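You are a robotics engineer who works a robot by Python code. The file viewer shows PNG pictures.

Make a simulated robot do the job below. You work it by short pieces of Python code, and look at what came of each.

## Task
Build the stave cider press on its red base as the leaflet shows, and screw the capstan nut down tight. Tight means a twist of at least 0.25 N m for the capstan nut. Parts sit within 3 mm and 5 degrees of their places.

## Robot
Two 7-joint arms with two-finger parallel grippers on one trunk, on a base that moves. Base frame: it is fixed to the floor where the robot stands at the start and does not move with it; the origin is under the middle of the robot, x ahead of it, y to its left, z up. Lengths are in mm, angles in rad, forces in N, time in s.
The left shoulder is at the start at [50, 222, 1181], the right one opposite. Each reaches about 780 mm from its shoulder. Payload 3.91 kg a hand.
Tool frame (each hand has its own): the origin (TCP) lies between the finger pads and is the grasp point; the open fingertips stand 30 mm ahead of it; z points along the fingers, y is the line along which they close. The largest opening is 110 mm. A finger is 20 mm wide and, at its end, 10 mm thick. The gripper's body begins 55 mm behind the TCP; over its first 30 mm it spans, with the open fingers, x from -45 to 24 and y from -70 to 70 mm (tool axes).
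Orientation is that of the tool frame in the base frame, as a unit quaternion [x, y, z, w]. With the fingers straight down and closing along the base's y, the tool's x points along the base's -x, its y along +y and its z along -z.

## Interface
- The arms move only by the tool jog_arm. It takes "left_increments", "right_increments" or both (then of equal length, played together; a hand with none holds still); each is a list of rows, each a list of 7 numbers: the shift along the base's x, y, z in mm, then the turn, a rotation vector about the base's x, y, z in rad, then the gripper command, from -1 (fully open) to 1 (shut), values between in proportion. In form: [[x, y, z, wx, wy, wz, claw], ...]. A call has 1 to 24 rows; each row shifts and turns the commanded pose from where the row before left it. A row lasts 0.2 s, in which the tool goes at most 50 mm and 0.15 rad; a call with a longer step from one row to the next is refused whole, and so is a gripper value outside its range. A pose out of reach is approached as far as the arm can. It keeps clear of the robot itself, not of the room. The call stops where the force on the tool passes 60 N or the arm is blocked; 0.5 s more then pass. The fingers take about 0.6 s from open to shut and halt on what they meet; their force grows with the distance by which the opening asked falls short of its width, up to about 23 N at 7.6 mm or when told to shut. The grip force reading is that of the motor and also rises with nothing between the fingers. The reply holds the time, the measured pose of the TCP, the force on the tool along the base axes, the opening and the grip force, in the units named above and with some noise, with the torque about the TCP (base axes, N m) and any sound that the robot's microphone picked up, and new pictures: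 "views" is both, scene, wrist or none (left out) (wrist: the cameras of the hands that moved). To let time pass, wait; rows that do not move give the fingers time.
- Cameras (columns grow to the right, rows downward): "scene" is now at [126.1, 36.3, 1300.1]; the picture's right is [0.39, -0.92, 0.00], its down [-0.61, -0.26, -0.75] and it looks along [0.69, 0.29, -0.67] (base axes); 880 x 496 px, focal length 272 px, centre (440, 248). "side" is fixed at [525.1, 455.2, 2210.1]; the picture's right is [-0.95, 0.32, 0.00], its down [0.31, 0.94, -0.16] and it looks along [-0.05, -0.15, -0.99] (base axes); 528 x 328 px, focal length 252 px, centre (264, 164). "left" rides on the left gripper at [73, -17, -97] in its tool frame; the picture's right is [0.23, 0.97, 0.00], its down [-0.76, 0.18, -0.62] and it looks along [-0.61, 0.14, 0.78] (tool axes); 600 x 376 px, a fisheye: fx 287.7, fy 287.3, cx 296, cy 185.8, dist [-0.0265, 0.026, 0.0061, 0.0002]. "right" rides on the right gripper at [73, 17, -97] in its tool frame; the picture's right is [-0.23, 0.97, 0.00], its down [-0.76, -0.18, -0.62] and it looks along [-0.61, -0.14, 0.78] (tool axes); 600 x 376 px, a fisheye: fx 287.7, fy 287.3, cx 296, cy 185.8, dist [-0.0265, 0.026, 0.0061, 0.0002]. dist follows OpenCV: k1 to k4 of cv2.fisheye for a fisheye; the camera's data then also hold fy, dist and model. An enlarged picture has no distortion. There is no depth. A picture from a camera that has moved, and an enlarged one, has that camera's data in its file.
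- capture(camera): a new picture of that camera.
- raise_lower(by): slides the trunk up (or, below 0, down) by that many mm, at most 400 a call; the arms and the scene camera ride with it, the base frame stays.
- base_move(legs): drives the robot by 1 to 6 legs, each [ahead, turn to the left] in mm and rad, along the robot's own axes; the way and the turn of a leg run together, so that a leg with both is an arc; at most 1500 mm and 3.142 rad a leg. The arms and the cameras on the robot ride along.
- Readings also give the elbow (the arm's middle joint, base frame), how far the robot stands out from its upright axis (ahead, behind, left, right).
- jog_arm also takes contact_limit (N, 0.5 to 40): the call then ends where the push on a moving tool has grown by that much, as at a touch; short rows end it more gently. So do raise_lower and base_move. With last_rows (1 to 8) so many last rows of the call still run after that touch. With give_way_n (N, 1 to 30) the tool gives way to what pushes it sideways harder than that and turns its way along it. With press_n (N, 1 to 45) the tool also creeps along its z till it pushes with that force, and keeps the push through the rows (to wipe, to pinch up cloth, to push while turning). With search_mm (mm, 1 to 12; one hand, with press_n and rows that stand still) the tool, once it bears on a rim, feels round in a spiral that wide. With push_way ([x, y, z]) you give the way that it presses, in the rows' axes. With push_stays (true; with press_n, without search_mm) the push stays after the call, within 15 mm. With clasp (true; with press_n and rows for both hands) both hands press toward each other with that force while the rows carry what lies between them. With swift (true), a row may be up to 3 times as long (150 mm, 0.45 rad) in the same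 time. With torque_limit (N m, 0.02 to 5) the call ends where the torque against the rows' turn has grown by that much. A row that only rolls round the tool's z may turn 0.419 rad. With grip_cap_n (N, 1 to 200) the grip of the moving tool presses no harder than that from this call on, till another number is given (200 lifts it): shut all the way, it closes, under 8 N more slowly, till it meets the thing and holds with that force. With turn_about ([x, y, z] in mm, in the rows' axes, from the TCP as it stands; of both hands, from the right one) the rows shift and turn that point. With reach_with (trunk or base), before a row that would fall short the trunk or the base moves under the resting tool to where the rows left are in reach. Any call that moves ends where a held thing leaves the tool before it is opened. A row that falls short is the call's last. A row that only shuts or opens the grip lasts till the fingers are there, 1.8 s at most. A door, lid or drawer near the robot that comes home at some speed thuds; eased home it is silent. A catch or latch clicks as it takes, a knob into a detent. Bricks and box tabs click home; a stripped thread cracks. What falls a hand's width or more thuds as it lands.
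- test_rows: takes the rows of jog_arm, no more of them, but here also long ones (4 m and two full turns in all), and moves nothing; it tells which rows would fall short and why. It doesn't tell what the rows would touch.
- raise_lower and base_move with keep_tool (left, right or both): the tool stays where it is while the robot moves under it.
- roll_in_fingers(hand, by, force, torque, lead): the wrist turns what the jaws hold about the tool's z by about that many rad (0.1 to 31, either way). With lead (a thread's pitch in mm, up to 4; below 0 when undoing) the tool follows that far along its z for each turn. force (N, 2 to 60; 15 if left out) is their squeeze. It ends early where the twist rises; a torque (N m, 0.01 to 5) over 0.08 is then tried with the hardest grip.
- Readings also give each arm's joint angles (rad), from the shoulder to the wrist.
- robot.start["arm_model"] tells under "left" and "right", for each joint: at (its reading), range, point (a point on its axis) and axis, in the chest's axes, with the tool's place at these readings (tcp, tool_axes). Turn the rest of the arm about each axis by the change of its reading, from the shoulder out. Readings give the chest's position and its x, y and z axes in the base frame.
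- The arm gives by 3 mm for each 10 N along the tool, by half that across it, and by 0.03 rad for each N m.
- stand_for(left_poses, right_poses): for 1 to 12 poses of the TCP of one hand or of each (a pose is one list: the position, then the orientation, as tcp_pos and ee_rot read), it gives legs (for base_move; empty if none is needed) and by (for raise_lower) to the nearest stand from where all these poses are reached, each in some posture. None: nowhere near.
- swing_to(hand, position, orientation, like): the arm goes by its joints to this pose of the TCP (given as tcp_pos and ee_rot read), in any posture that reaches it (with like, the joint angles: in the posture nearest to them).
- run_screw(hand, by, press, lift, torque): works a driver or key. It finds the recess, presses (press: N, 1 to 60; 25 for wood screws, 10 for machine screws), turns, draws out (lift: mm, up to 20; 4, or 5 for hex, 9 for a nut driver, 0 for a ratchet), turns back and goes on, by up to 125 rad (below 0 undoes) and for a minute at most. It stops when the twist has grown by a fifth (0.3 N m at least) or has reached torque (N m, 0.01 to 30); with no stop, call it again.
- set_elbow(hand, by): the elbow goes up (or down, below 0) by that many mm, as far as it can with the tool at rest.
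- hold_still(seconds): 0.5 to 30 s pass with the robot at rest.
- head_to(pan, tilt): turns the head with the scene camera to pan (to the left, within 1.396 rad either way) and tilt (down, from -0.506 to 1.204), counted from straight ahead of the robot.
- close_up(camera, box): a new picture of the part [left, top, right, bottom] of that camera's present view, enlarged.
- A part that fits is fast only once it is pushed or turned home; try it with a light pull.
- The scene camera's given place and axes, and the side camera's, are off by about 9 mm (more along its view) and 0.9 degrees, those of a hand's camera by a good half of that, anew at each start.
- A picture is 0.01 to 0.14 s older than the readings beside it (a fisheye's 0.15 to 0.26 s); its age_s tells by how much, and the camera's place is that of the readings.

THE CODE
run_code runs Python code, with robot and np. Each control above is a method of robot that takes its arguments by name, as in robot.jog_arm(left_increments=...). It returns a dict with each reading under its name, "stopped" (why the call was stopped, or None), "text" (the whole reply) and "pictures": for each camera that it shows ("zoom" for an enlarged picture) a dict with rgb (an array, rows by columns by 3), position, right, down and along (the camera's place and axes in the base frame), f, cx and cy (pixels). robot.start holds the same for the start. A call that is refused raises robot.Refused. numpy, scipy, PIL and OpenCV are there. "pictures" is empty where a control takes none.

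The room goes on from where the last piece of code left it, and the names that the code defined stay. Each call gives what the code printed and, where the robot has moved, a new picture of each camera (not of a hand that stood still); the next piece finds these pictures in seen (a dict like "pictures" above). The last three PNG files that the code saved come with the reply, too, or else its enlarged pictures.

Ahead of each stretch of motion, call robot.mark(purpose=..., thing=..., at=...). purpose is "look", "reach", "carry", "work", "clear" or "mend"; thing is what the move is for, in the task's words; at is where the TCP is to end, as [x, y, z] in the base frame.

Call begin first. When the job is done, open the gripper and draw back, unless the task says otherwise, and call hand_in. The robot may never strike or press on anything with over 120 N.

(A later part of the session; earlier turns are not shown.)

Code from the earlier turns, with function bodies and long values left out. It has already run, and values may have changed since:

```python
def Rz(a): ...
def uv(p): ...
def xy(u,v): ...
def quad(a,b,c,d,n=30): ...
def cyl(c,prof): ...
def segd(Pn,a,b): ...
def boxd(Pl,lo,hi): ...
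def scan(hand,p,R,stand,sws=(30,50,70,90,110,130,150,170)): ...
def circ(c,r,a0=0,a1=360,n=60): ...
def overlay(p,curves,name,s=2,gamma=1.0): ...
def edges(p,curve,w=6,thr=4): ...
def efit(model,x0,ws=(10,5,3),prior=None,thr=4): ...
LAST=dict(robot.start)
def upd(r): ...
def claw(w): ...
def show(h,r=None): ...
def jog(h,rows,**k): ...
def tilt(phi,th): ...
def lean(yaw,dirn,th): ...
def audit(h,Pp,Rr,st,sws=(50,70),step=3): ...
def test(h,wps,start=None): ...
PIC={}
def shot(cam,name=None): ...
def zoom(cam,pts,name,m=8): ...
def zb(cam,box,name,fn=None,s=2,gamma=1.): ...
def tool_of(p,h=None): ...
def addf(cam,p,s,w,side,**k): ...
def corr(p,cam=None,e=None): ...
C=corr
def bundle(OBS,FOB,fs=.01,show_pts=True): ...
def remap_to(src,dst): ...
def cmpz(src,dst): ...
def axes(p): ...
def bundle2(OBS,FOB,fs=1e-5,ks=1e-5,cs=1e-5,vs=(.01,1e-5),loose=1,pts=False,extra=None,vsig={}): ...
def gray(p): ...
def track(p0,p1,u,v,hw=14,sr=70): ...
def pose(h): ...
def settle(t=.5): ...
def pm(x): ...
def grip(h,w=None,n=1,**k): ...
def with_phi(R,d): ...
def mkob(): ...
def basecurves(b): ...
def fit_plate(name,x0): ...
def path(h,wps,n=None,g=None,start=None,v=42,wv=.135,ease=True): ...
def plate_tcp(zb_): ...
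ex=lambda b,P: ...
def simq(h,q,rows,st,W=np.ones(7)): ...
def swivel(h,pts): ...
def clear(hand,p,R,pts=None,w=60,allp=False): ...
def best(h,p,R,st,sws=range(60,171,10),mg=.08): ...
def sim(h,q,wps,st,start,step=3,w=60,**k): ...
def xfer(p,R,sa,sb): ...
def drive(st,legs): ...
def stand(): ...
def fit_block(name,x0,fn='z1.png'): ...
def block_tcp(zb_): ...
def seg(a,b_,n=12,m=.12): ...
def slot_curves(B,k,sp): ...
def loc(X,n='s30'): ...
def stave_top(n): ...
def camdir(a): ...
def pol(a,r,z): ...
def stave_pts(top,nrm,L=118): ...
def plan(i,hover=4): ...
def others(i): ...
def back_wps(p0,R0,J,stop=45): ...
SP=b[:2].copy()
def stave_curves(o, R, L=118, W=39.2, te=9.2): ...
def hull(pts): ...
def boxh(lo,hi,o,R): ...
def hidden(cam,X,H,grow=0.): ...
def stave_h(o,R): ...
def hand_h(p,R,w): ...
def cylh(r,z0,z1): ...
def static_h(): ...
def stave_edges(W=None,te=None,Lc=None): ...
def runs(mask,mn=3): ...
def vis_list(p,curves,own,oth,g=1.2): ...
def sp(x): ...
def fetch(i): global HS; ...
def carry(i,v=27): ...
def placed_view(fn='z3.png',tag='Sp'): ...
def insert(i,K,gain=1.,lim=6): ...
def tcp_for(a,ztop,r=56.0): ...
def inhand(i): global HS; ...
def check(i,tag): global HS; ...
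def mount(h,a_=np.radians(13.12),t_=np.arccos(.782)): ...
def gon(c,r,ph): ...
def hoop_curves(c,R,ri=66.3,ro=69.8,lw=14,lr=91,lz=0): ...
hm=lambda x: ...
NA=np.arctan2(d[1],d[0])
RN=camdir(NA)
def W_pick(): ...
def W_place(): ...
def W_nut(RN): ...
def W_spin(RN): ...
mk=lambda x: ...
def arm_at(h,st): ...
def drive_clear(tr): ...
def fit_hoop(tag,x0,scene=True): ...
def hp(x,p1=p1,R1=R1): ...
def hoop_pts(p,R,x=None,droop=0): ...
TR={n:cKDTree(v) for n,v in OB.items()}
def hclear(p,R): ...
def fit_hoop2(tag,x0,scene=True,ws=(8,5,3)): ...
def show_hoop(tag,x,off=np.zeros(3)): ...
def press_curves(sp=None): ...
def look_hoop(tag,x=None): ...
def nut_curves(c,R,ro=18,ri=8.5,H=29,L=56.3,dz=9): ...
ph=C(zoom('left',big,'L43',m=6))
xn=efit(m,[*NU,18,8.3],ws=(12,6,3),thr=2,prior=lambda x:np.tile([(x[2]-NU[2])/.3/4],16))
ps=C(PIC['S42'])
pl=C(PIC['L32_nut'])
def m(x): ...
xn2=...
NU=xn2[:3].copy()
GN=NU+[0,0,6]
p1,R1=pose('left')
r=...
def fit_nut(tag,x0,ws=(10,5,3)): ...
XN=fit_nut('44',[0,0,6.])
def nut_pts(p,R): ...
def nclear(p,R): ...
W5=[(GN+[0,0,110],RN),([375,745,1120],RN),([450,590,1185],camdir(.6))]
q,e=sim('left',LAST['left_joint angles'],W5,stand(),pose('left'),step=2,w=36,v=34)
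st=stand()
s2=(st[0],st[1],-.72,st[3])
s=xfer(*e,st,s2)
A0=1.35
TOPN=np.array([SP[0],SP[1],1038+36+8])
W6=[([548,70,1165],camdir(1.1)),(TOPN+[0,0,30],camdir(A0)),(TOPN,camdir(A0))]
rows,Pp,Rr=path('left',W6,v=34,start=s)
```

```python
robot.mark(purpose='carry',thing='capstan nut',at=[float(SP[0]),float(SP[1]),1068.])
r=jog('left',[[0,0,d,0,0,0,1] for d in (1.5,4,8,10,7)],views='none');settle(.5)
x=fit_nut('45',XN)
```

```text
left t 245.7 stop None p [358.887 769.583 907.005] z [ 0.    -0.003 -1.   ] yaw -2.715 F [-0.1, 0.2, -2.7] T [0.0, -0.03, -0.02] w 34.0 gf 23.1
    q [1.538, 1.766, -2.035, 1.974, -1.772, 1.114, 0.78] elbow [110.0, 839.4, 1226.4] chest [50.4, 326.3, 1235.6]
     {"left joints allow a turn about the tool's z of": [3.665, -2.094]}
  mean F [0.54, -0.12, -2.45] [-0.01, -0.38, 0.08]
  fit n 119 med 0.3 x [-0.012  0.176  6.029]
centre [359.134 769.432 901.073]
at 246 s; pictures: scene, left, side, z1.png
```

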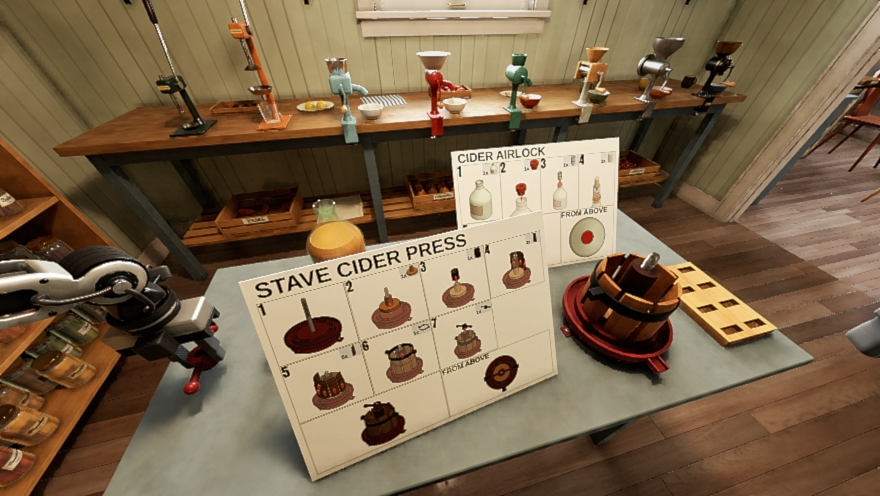

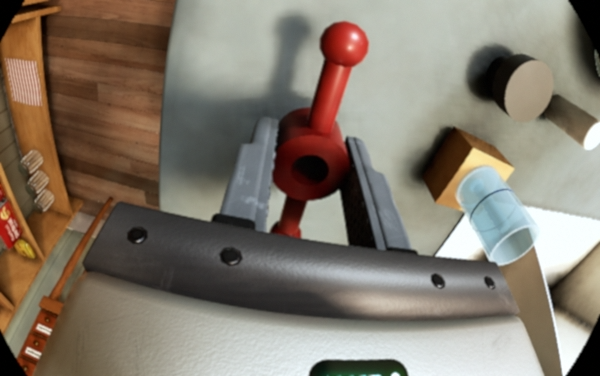

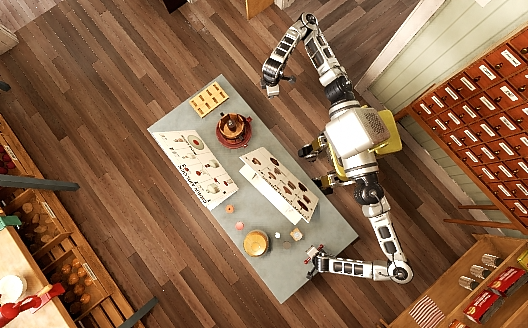

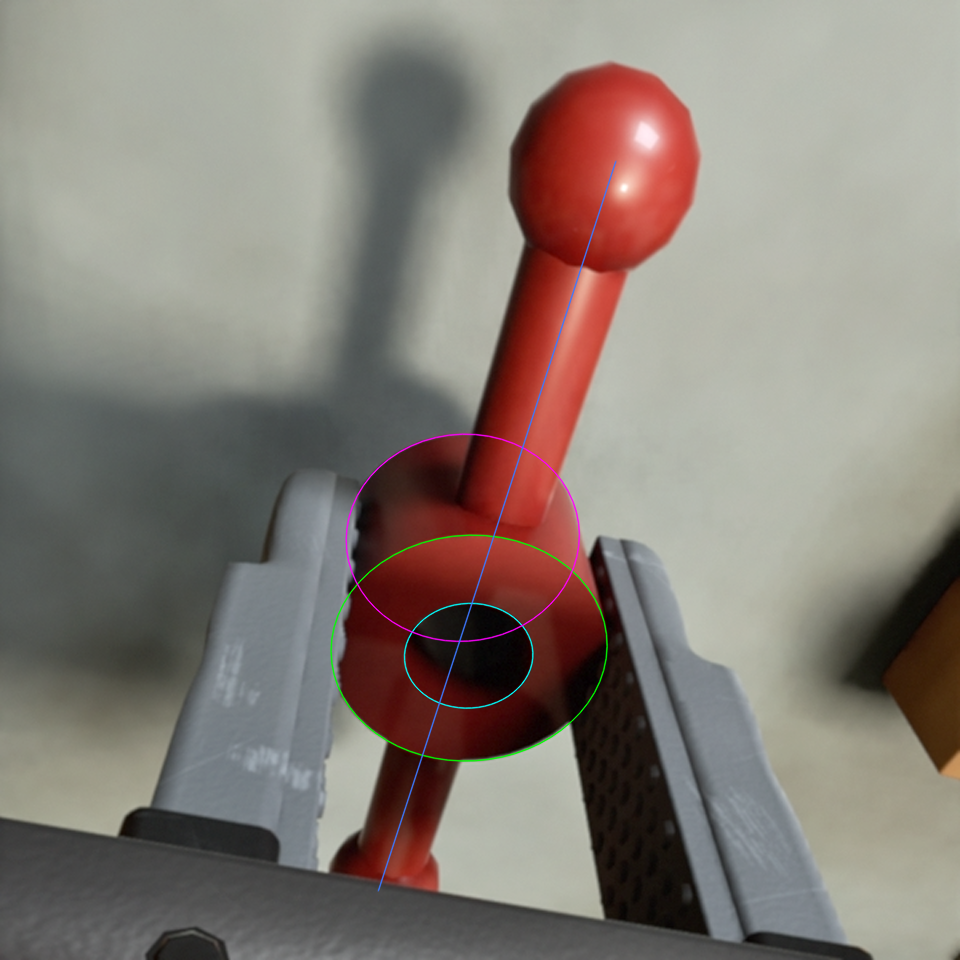

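```python
XN=x.copy()
rows,Pp,Rr=path('left',W5,v=32);r=jog('left',rows,views='none')
if not r['stopped'] and r['left_gripper_width']>32 and pose('left')[0][2]>1178:
    r=upd(robot.base_move(legs=[[0,round(-0.72-stand()[2],3)]]));print(r['stopped'],stand());show('left',r)
    x=fit_nut('46',XN)
    cv=press_curves()[:3];p=C(zoom('scene',np.concatenate(cv),'S46',m=4));overlay(p,cv,'z2.png',1.3,.7)
    p=C(zoom('right',np.concatenate(cv),'R46',m=4));overlay(p,cv,'z3.png',1.3,.7)
    q2,e2=sim('left',LAST['left_joint angles'],W6,stand(),pose('left'),step=2,w=36,v=34)
```

```text
left t 249.9 stop None p [ 449.038  589.25  1184.244] z [-0.001  0.002 -1.   ] yaw -2.5414 F [0.1, 0.2, -2.1] T [0.01, -0.01, 0.0] w 34.0 gf 23.1
    q [1.894, 1.178, -1.47, 1.962, -1.293, 1.89, 1.536] elbow [271.6, 797.6, 1277.8] chest [50.5, 326.2, 1235.7]
     {"left joints allow a turn about the tool's z of": [4.538, -1.396]}
None (50.4, 326.0, -0.7334023051441214, 1235.7)
left t 252.2 stop None p [ 528.76   302.431 1182.93 ] z [ 0.002  0.003 -1.   ] yaw 3.1092 F [0.8, 0.4, -2.7] T [0.05, 0.05, -0.01] w 34.0 gf 22.9
    q [1.894, 1.175, -1.47, 1.958, -1.293, 1.892, 1.534] elbow [508.3, 573.0, 1277.1] chest [50.4, 326.0, 1235.7]
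  fit n 119 med 0.32 x [0.003 0.079 5.995]
centre [ 528.771  302.368 1176.935]
   0 [ 529.  295. 1185.] [ 1.89  1.16 -1.47  1.95 -1.3   1.89  1.57] sw 83 ez 1281 (50, 'leaf', 'fing') err 0.0
   2 [ 531.  257. 1185.] [ 1.89  1.03 -1.5   1.86 -1.31  1.86  1.76] sw 85 ez 1290 (50, 'leaf', 'fing') err 0.0
   4 [ 535.  202. 1183.] [ 1.87  0.85 -1.53  1.7  -1.33  1.81  2.02] sw 88 ez 1299 (51, 'leaf', 'fing') err 0.0
   6 [ 540.  149. 1179.] [ 1.86  0.69 -1.56  1.52 -1.35  1.78  2.26] sw 90 ez 1305 (67, 'leaf', 'fing') err 0.0
   8 [ 544.  100. 1172.] [ 1.85  0.52 -1.59  1.31 -1.37  1.75  2.47] sw 93 ez 1308 (105, 'leaf', 'fing') err 0.0
   10 [ 550.   50. 1158.] [ 1.81  0.34 -1.62  1.06 -1.39  1.71  2.63] sw 95 ez 1304 (128, 'leaf', 'upper') err 0.0
   12 [ 554.   20. 1107.] [ 1.72  0.24 -1.65  0.91 -1.42  1.62  2.75] sw 96 ez 1279 (117, 'leaf', 'upper') err 0.0
   14 [ 554.   20. 1084.] [ 1.69  0.24 -1.67  0.92 -1.44  1.58  2.76] sw 96 ez 1268 (107, 'leaf', 'upper') err 0.0
 rows 15 min clear (49, 'leaf', 'fing') leaf-arm 97 margin j6 0.12 err 0.0 sw 96
at 252 s; pictures: scene, right, left, side, z1.png, z2.png, z3.png
```

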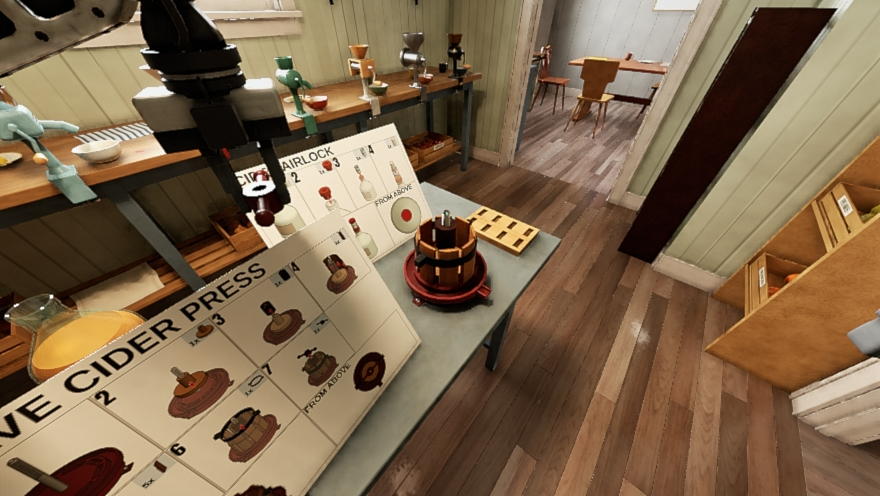

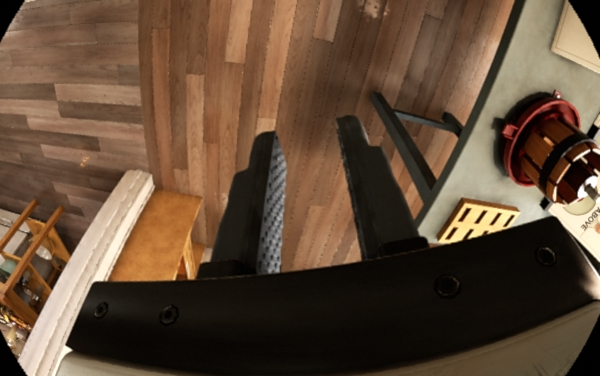

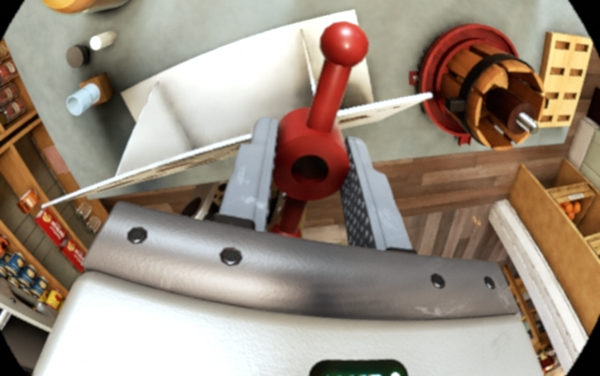

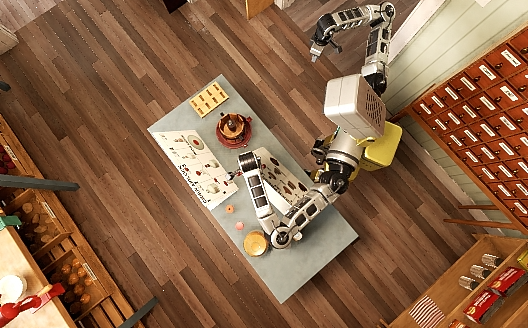

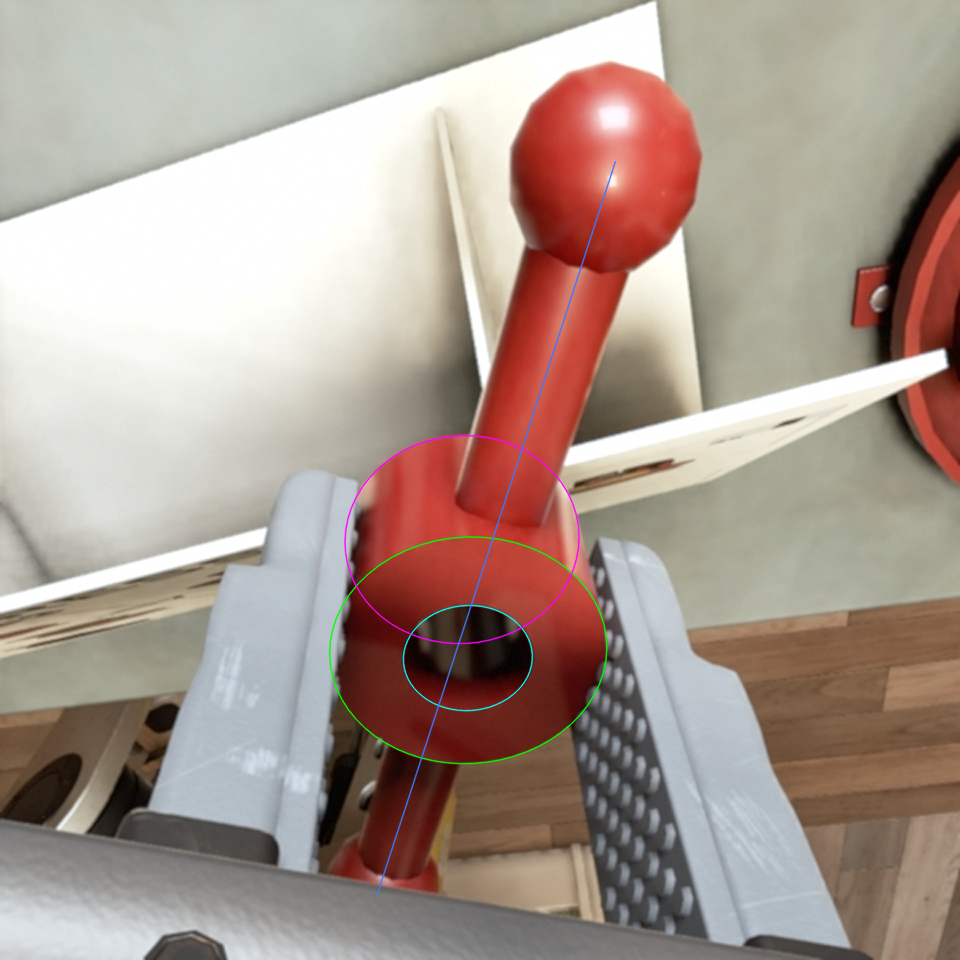

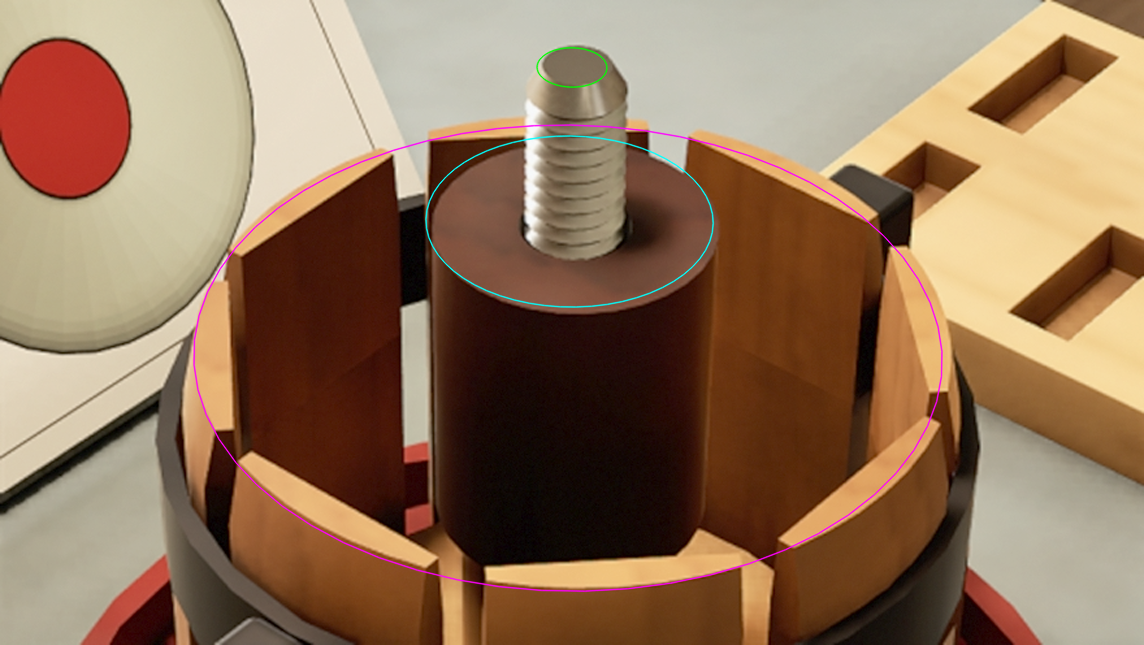

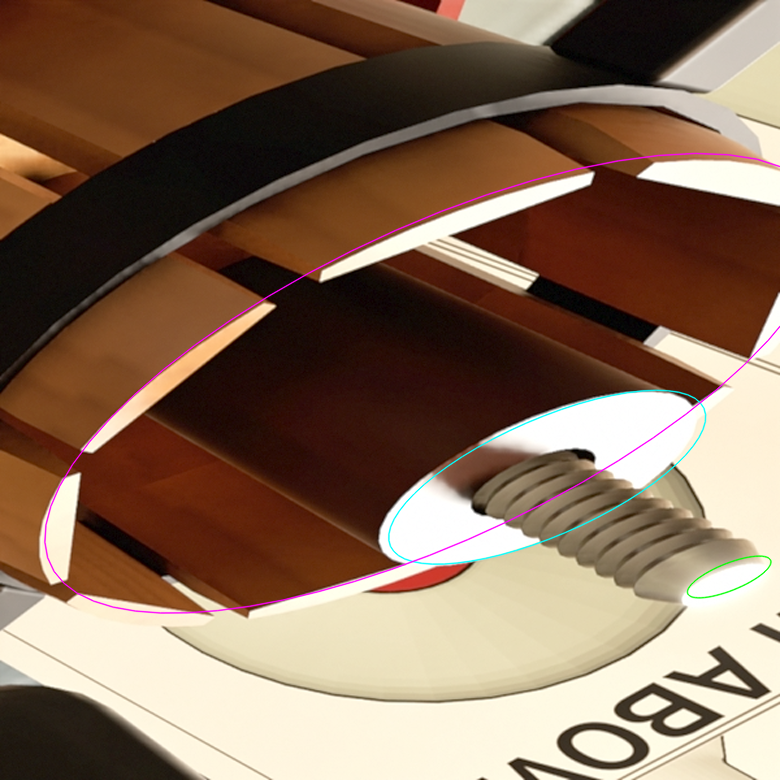

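```python
A0=1.40;TOPN=np.array([SP[0],SP[1],1038+36+10])
W6=[([548,70,1165],camdir(1.15)),(TOPN+[0,0,30],camdir(A0)),(TOPN,camdir(A0))]
rows,Pp,Rr=path('left',W6,v=32);r=jog('left',rows,views='none');settle(.5)
def look_nut(tag,cams=('scene','right','left'),g=.7):
    p1,R1=pose('left');c=p1+R1@XN;R=R1@np.diag([-1,1,-1]);print('tcp',p1,'nut top',c,'axis',R[:,2])
    cv=press_curves()[:2]+nut_curves(c,R,18,8.4,30,L=76)
    pts=np.concatenate([circ([SP[0],SP[1],1000],36),circ(c,36)])
    for i,cam in enumerate(cams):
        p=C(zoom(cam,pts,cam[0].upper()+tag,m=4));overlay(p,cv,'z%d.png'%(i+1),1.5,g)
look_nut('47')
```

```text
left t 255.5 stop None p [ 552.903   21.146 1084.728] z [-0.     0.001 -1.   ] yaw -1.7459 F [-0.9, 0.1, -3.2] T [-0.01, 0.04, -0.01] w 34.0 gf 23.3
    q [1.679, 0.241, -1.642, 0.923, -1.459, 1.597, 2.806] elbow [486.7, 302.4, 1263.1] chest [50.6, 326.1, 1235.7]
     {"left joints allow a turn about the tool's z of": [5.76, -0.175]}
  mean F [0.0, 0.18, -2.4] [-0.04, 0.26, 0.19]
tcp [ 551.865   20.72  1083.435] nut top [ 552.029   20.681 1077.406] axis [ 0.001 -0.001  1.   ]
at 256 s; pictures: scene, left, side, z1.png, z2.png, z3.png
```

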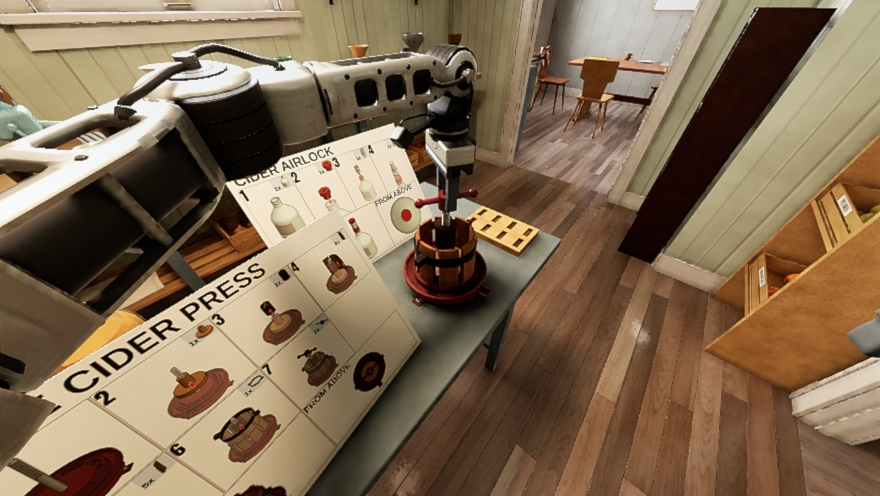

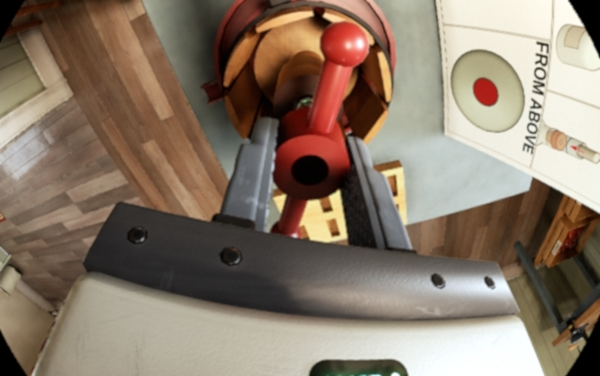

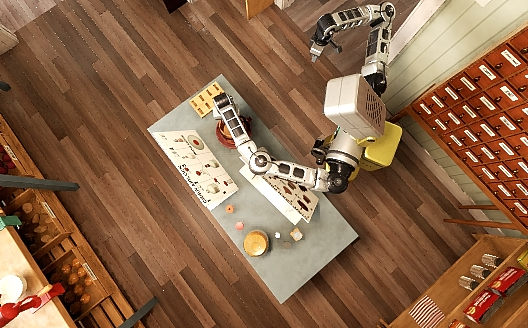

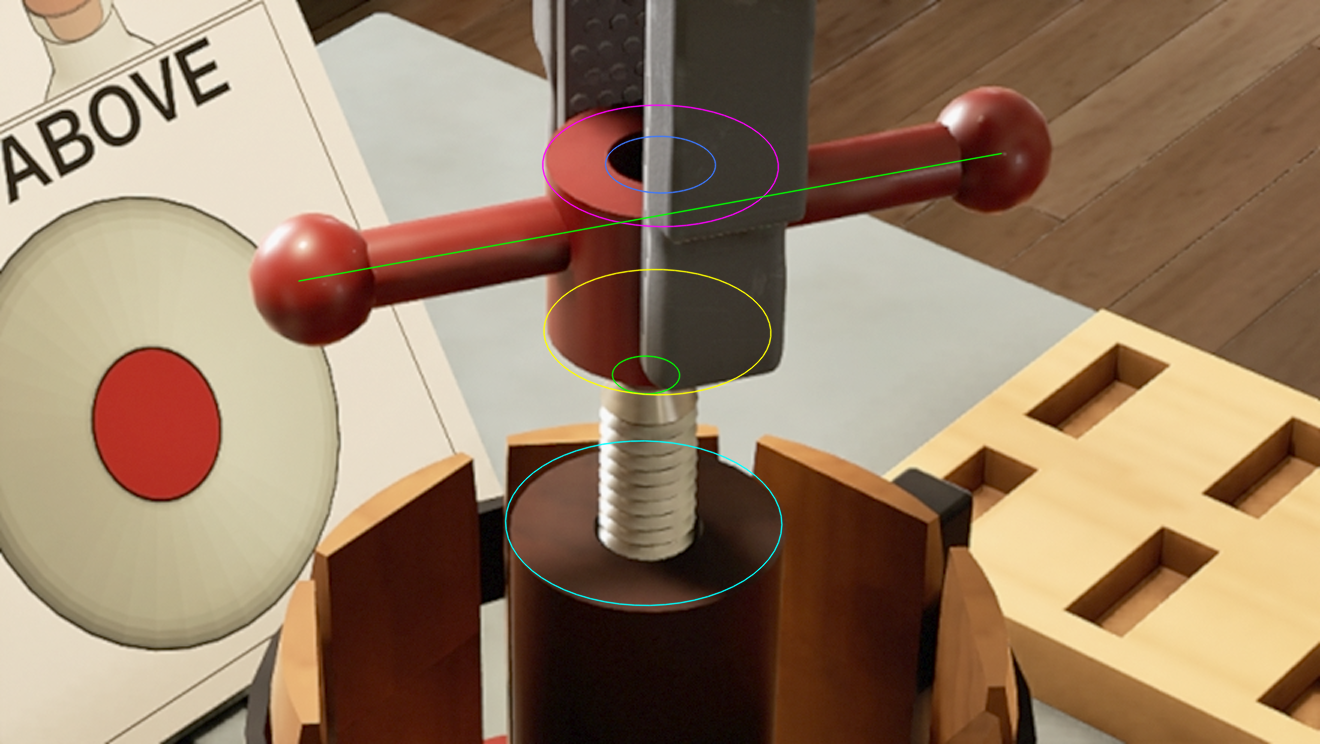

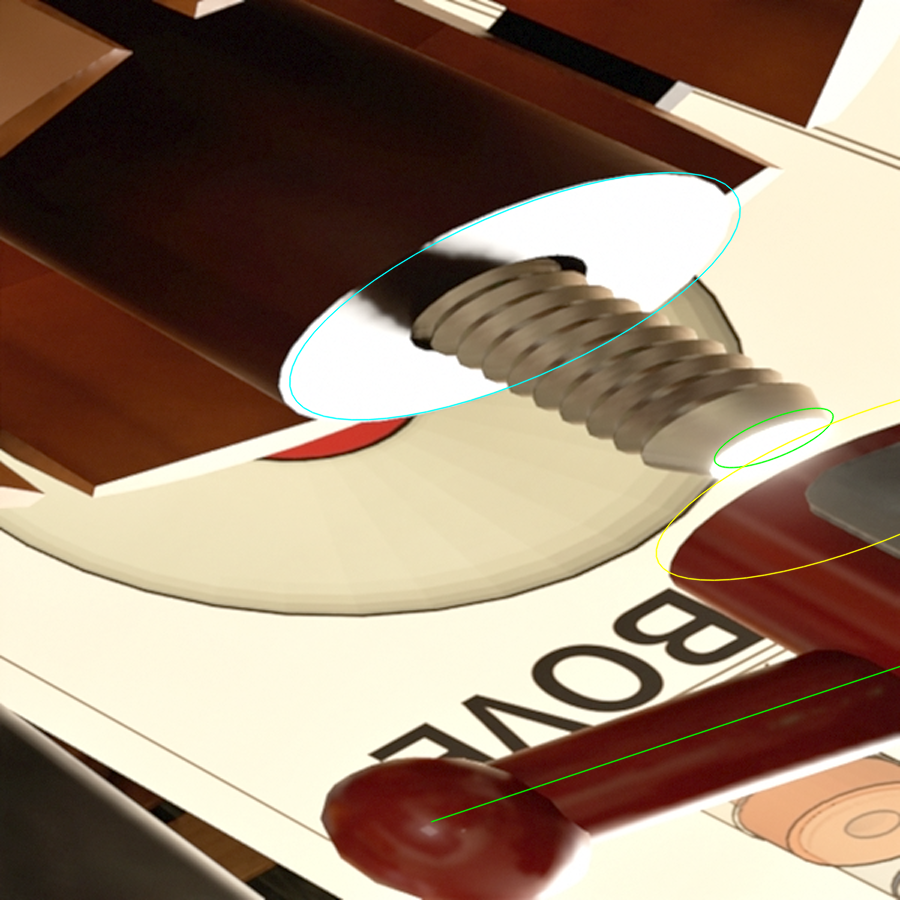

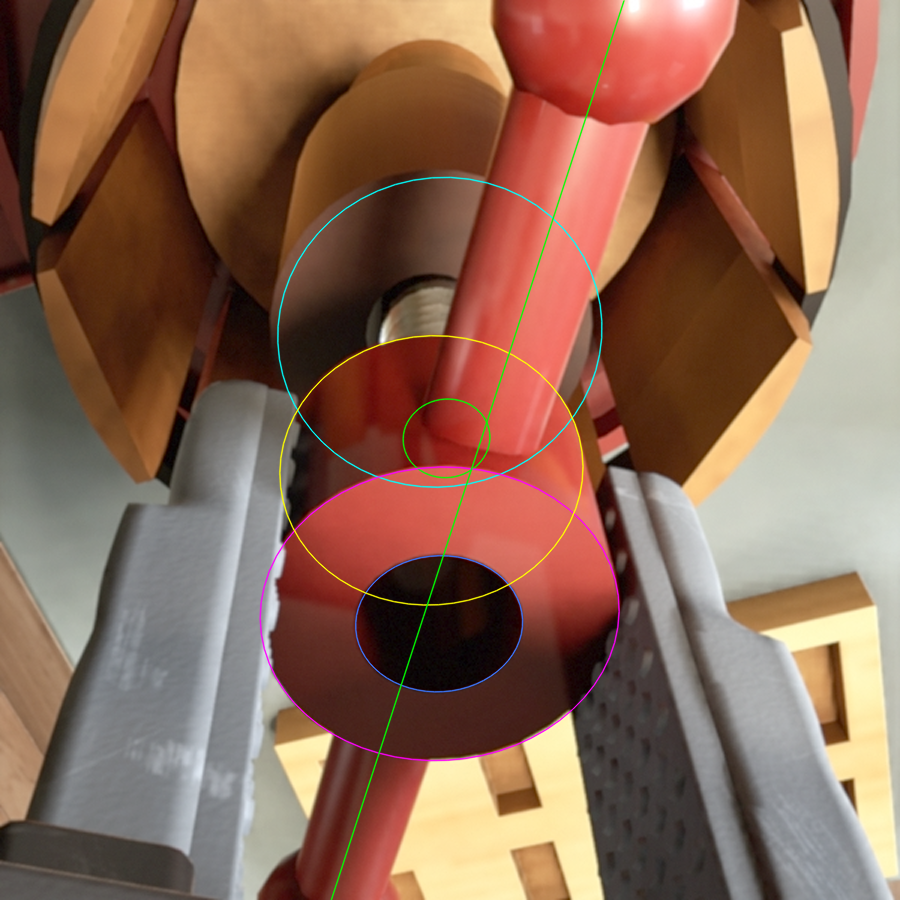

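```python
SN=np.array([553.9,21.4])
rows,Pp,Rr=path('left',[([*SN,1078],camdir(A0)),([*SN,1044],camdir(A0))],v=2.6,ease=False)
r=jog('left',rows,views='none',contact_limit=4);settle(.5);look_nut('48')
```

```text
left t 259.4 stop stopped in row 14 (left hand): the force on the tool changed by as much as was asked; the commanded pose now lies on the row's line, as far along as the tool got p [ 553.189   20.689 1056.122] z [-0.004  0.002 -1.   ] yaw -1.7405 F [-3.3, -1.0, -2.6] T [0.02, 0.04, 0.0] w 34.0 gf 22.9
    q [1.63, 0.246, -1.658, 0.923, -1.478, 1.55, 2.81] elbow [488.3, 303.0, 1251.8] chest [50.0, 325.9, 1235.7]
     {"left joints allow a turn about the tool's z of": [5.76, -0.175], 'stopped in row 14 (left hand)': "the force on the tool changed by as much as was asked; the commanded pose now lies on the row's line, as far along as the tool got"}
  mean F [-3.46, -0.58, -2.33] [-0.05, 0.08, 0.18]
tcp [ 553.194   20.689 1056.122] nut top [ 553.344   20.661 1050.092] axis [ 0.003 -0.002  1.   ]
at 260 s; pictures: scene, left, side, z1.png, z2.png, z3.png
```

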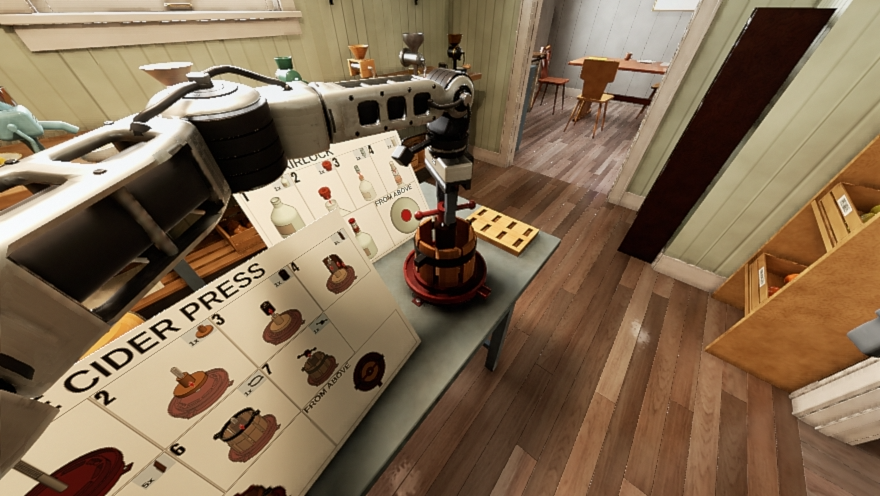

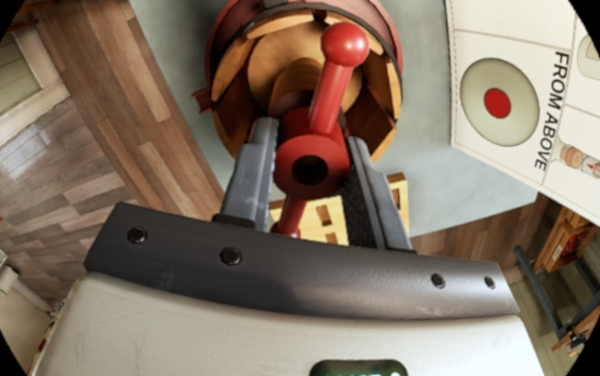

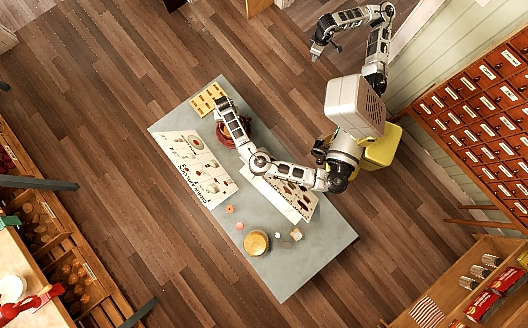

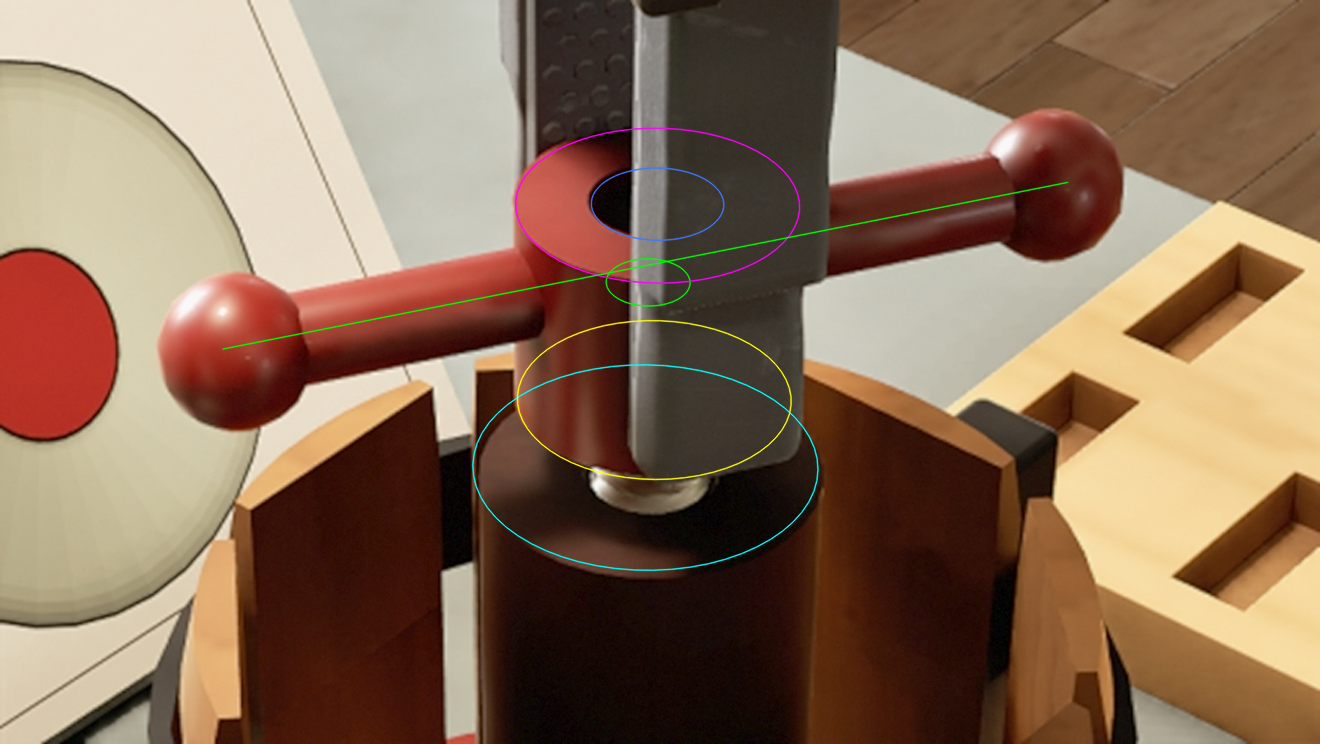

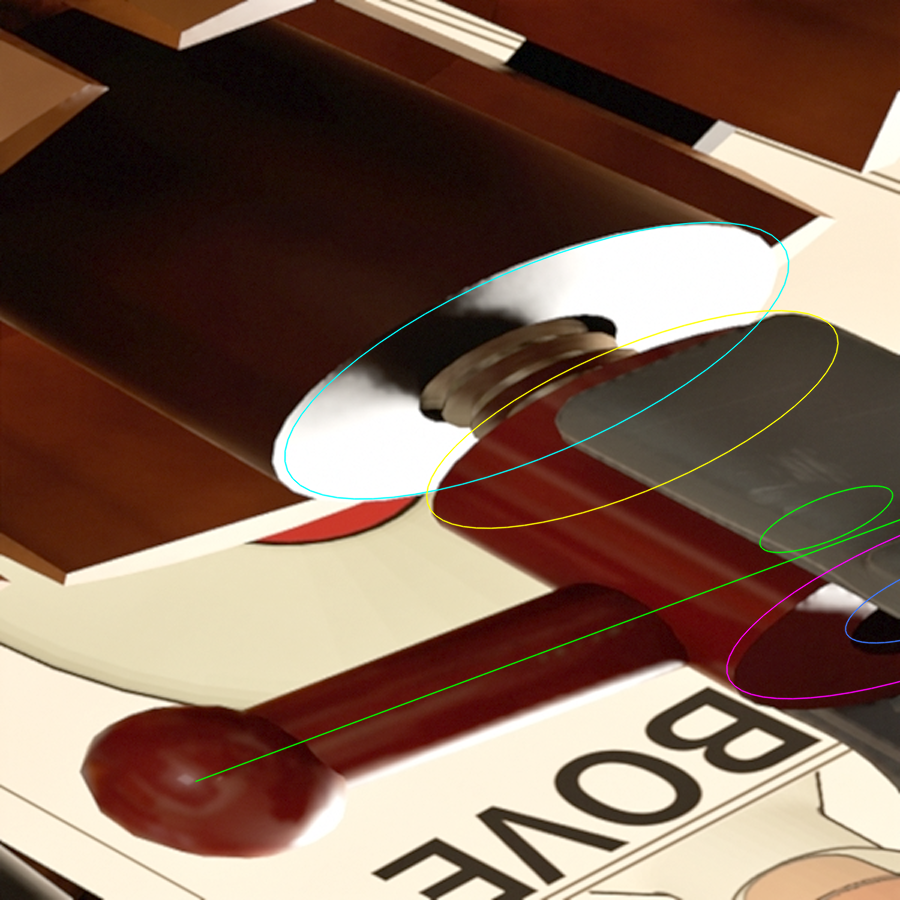

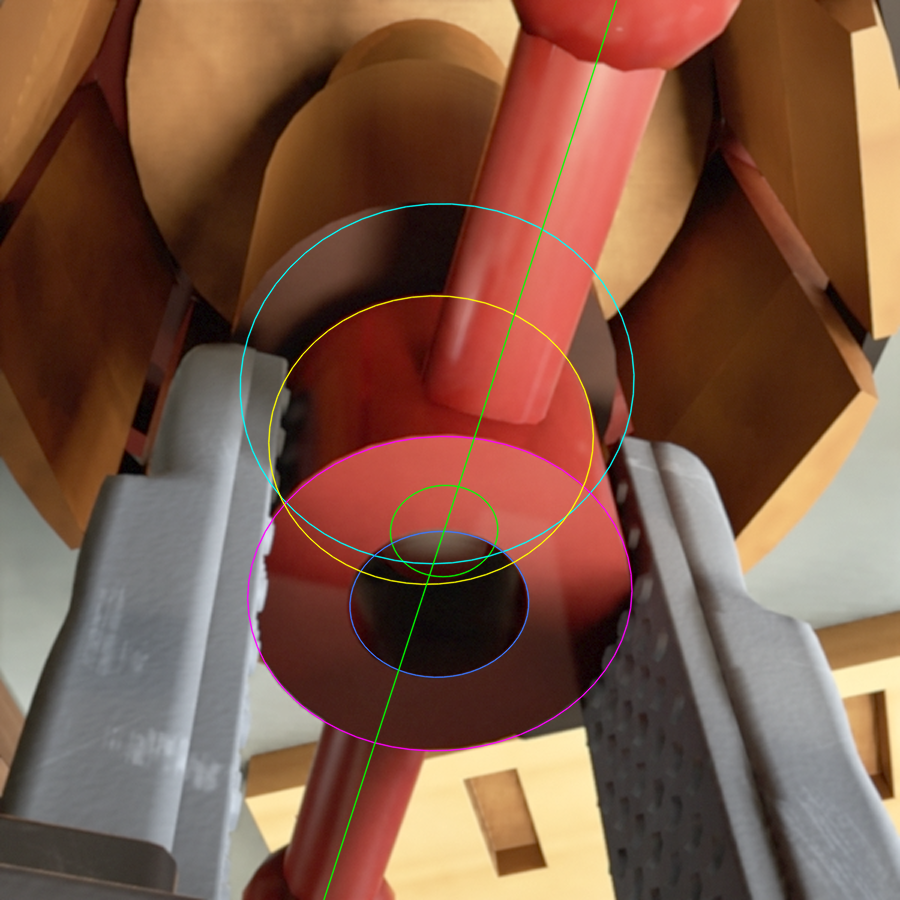

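```python
rows=[[-.6,-.1,-1,0,0,0,1]]+[[0,0,-1.2,0,0,0,1]]*10
r=jog('left',rows,views='none',contact_limit=6);settle(.5);look_nut('49',cams=('right','left'))
```

```text
left t 261.3 stop stopped in row 5 (left hand): the force on the tool changed by as much as was asked; the commanded pose now lies on the row's line, as far along as the tool got p [ 553.128   20.691 1056.122] z [-0.003  0.002 -1.   ] yaw -1.7402 F [-0.4, -0.3, 0.0] T [0.03, 0.03, -0.03] w 34.0 gf 23.5
    q [1.63, 0.246, -1.658, 0.925, -1.48, 1.55, 2.81] elbow [488.3, 303.0, 1251.8] chest [50.3, 326.0, 1235.7]
     {"left joints allow a turn about the tool's z of": [5.76, -0.175], 'stopped in row 5 (left hand)': "the force on the tool changed by as much as was asked; the commanded pose now lies on the row's line, as far along as the tool got"}
  mean F [-1.6, -0.61, 0.33] [0.38, 0.15, 0.06]
tcp [ 553.217   20.69  1056.122] nut top [ 553.367   20.662 1050.092] axis [ 0.003 -0.002  1.   ]
at 262 s; pictures: scene, side, z1.png, z2.png
```

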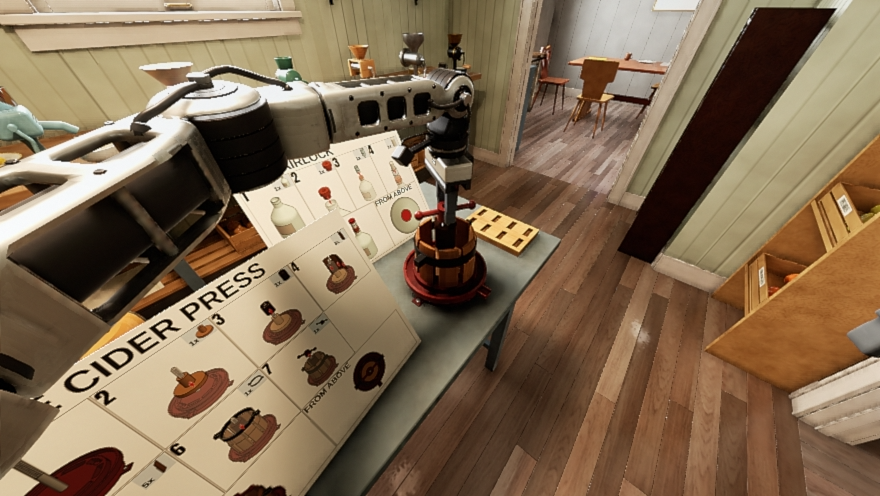

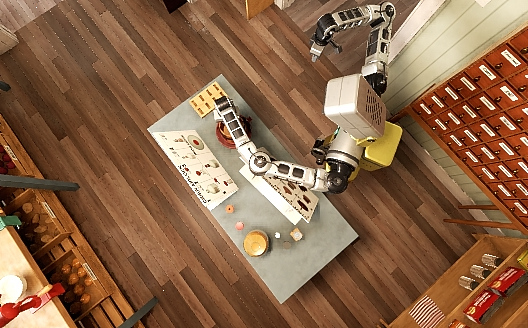

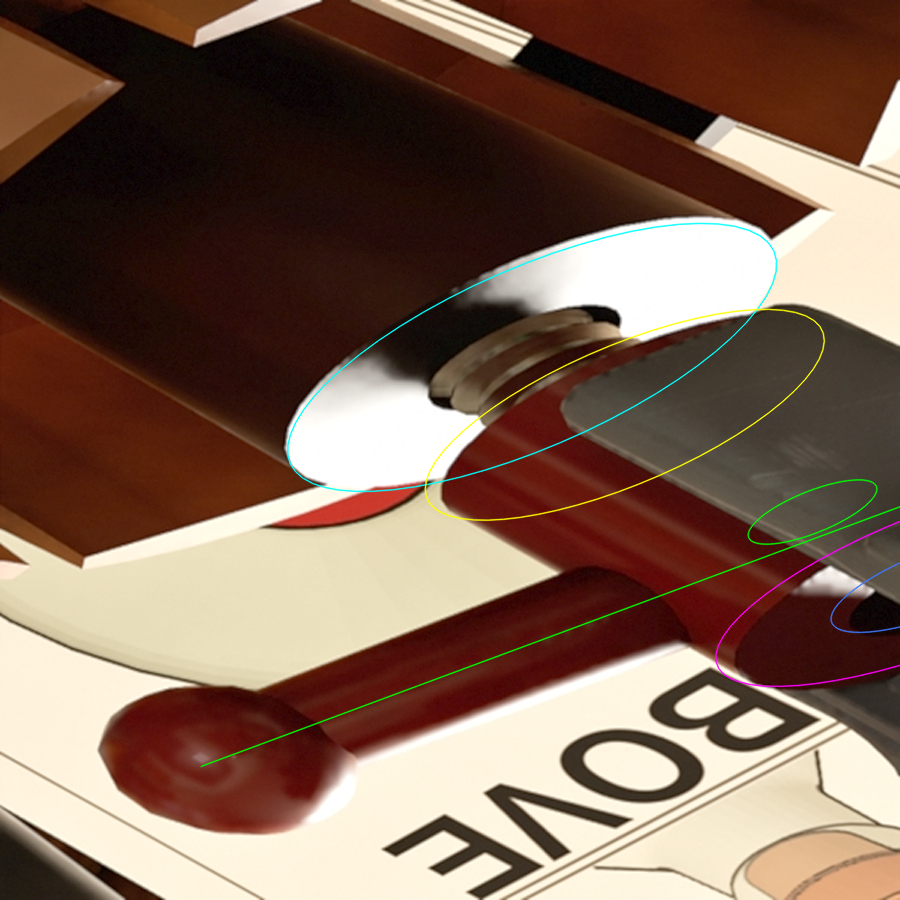

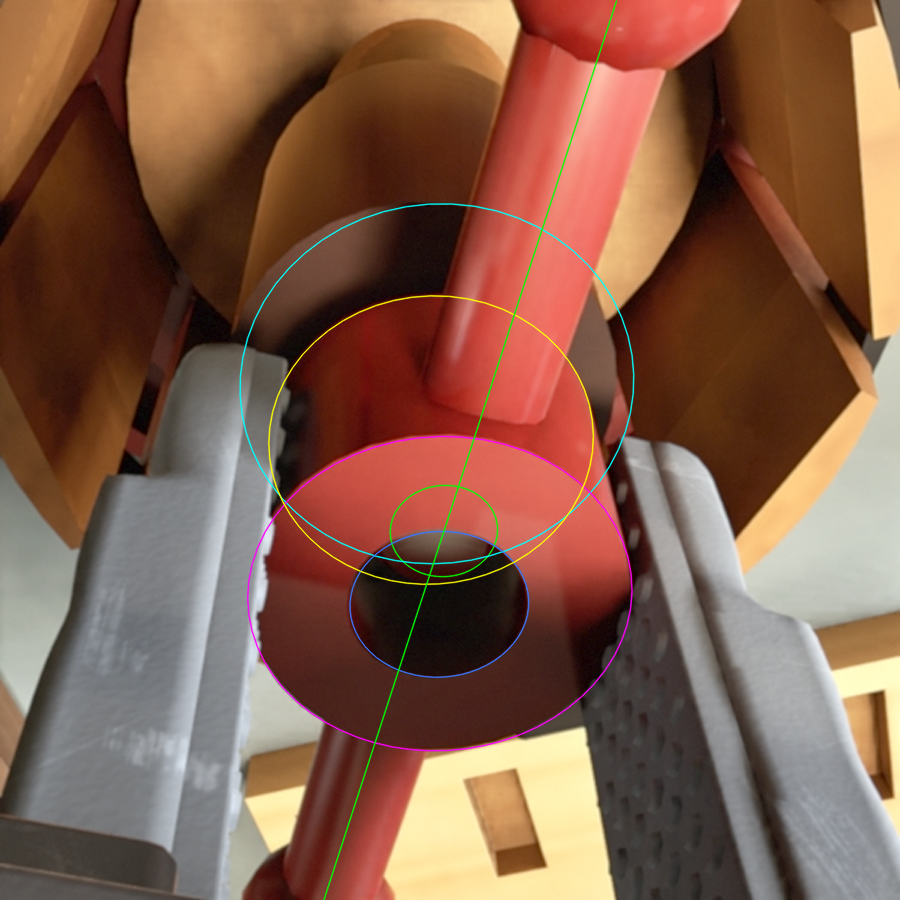

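```python
def turn_rows(ang,vmax=.36,lead=3.,g=1.):
    n=max(3,int(np.ceil(abs(ang)/vmax+2)));wt=np.ones(n)
    if n>=5: wt[[0,-1]]=.33;wt[[1,-2]]=.67
    else: wt[[0,-1]]=.5
    a=ang*wt/wt.sum()
    return np.array([[0,0,lead*x/(2*np.pi),0,0,x,g] for x in a])
robot.mark(purpose='work',thing='capstan nut',at=[553.2,20.7,1053.4])
rows=turn_rows(-5.6);rows[0,0]=-.2
try:
    r=jog('left',rows,views='none',torque_limit=.3);settle(.5);look_nut('50')
except robot.Refused as e: print('refused',e)
```

```text
left t 265.7 stop None p [ 553.839   21.691 1053.457] z [-0.001  0.    -1.   ] yaw -1.0509 F [1.0, -0.5, 0.1] T [0.03, -0.01, 0.05] w 34.0 gf 23.1
    q [1.59, 0.25, -1.578, 0.93, -1.553, 1.58, -2.779] elbow [485.9, 301.9, 1237.4] chest [50.3, 326.1, 1235.7]
     {"left joints allow a turn about the tool's z of": [0.175, -5.76]}
  mean F [-0.24, 0.21, 0.16] [-0.18, -0.3, -0.05]
tcp [ 553.877   21.626 1053.457] nut top [ 554.03    21.703 1047.428] axis [ 0.001 -0.     1.   ]
at 266 s; pictures: scene, left, side, z1.png, z2.png, z3.png
```

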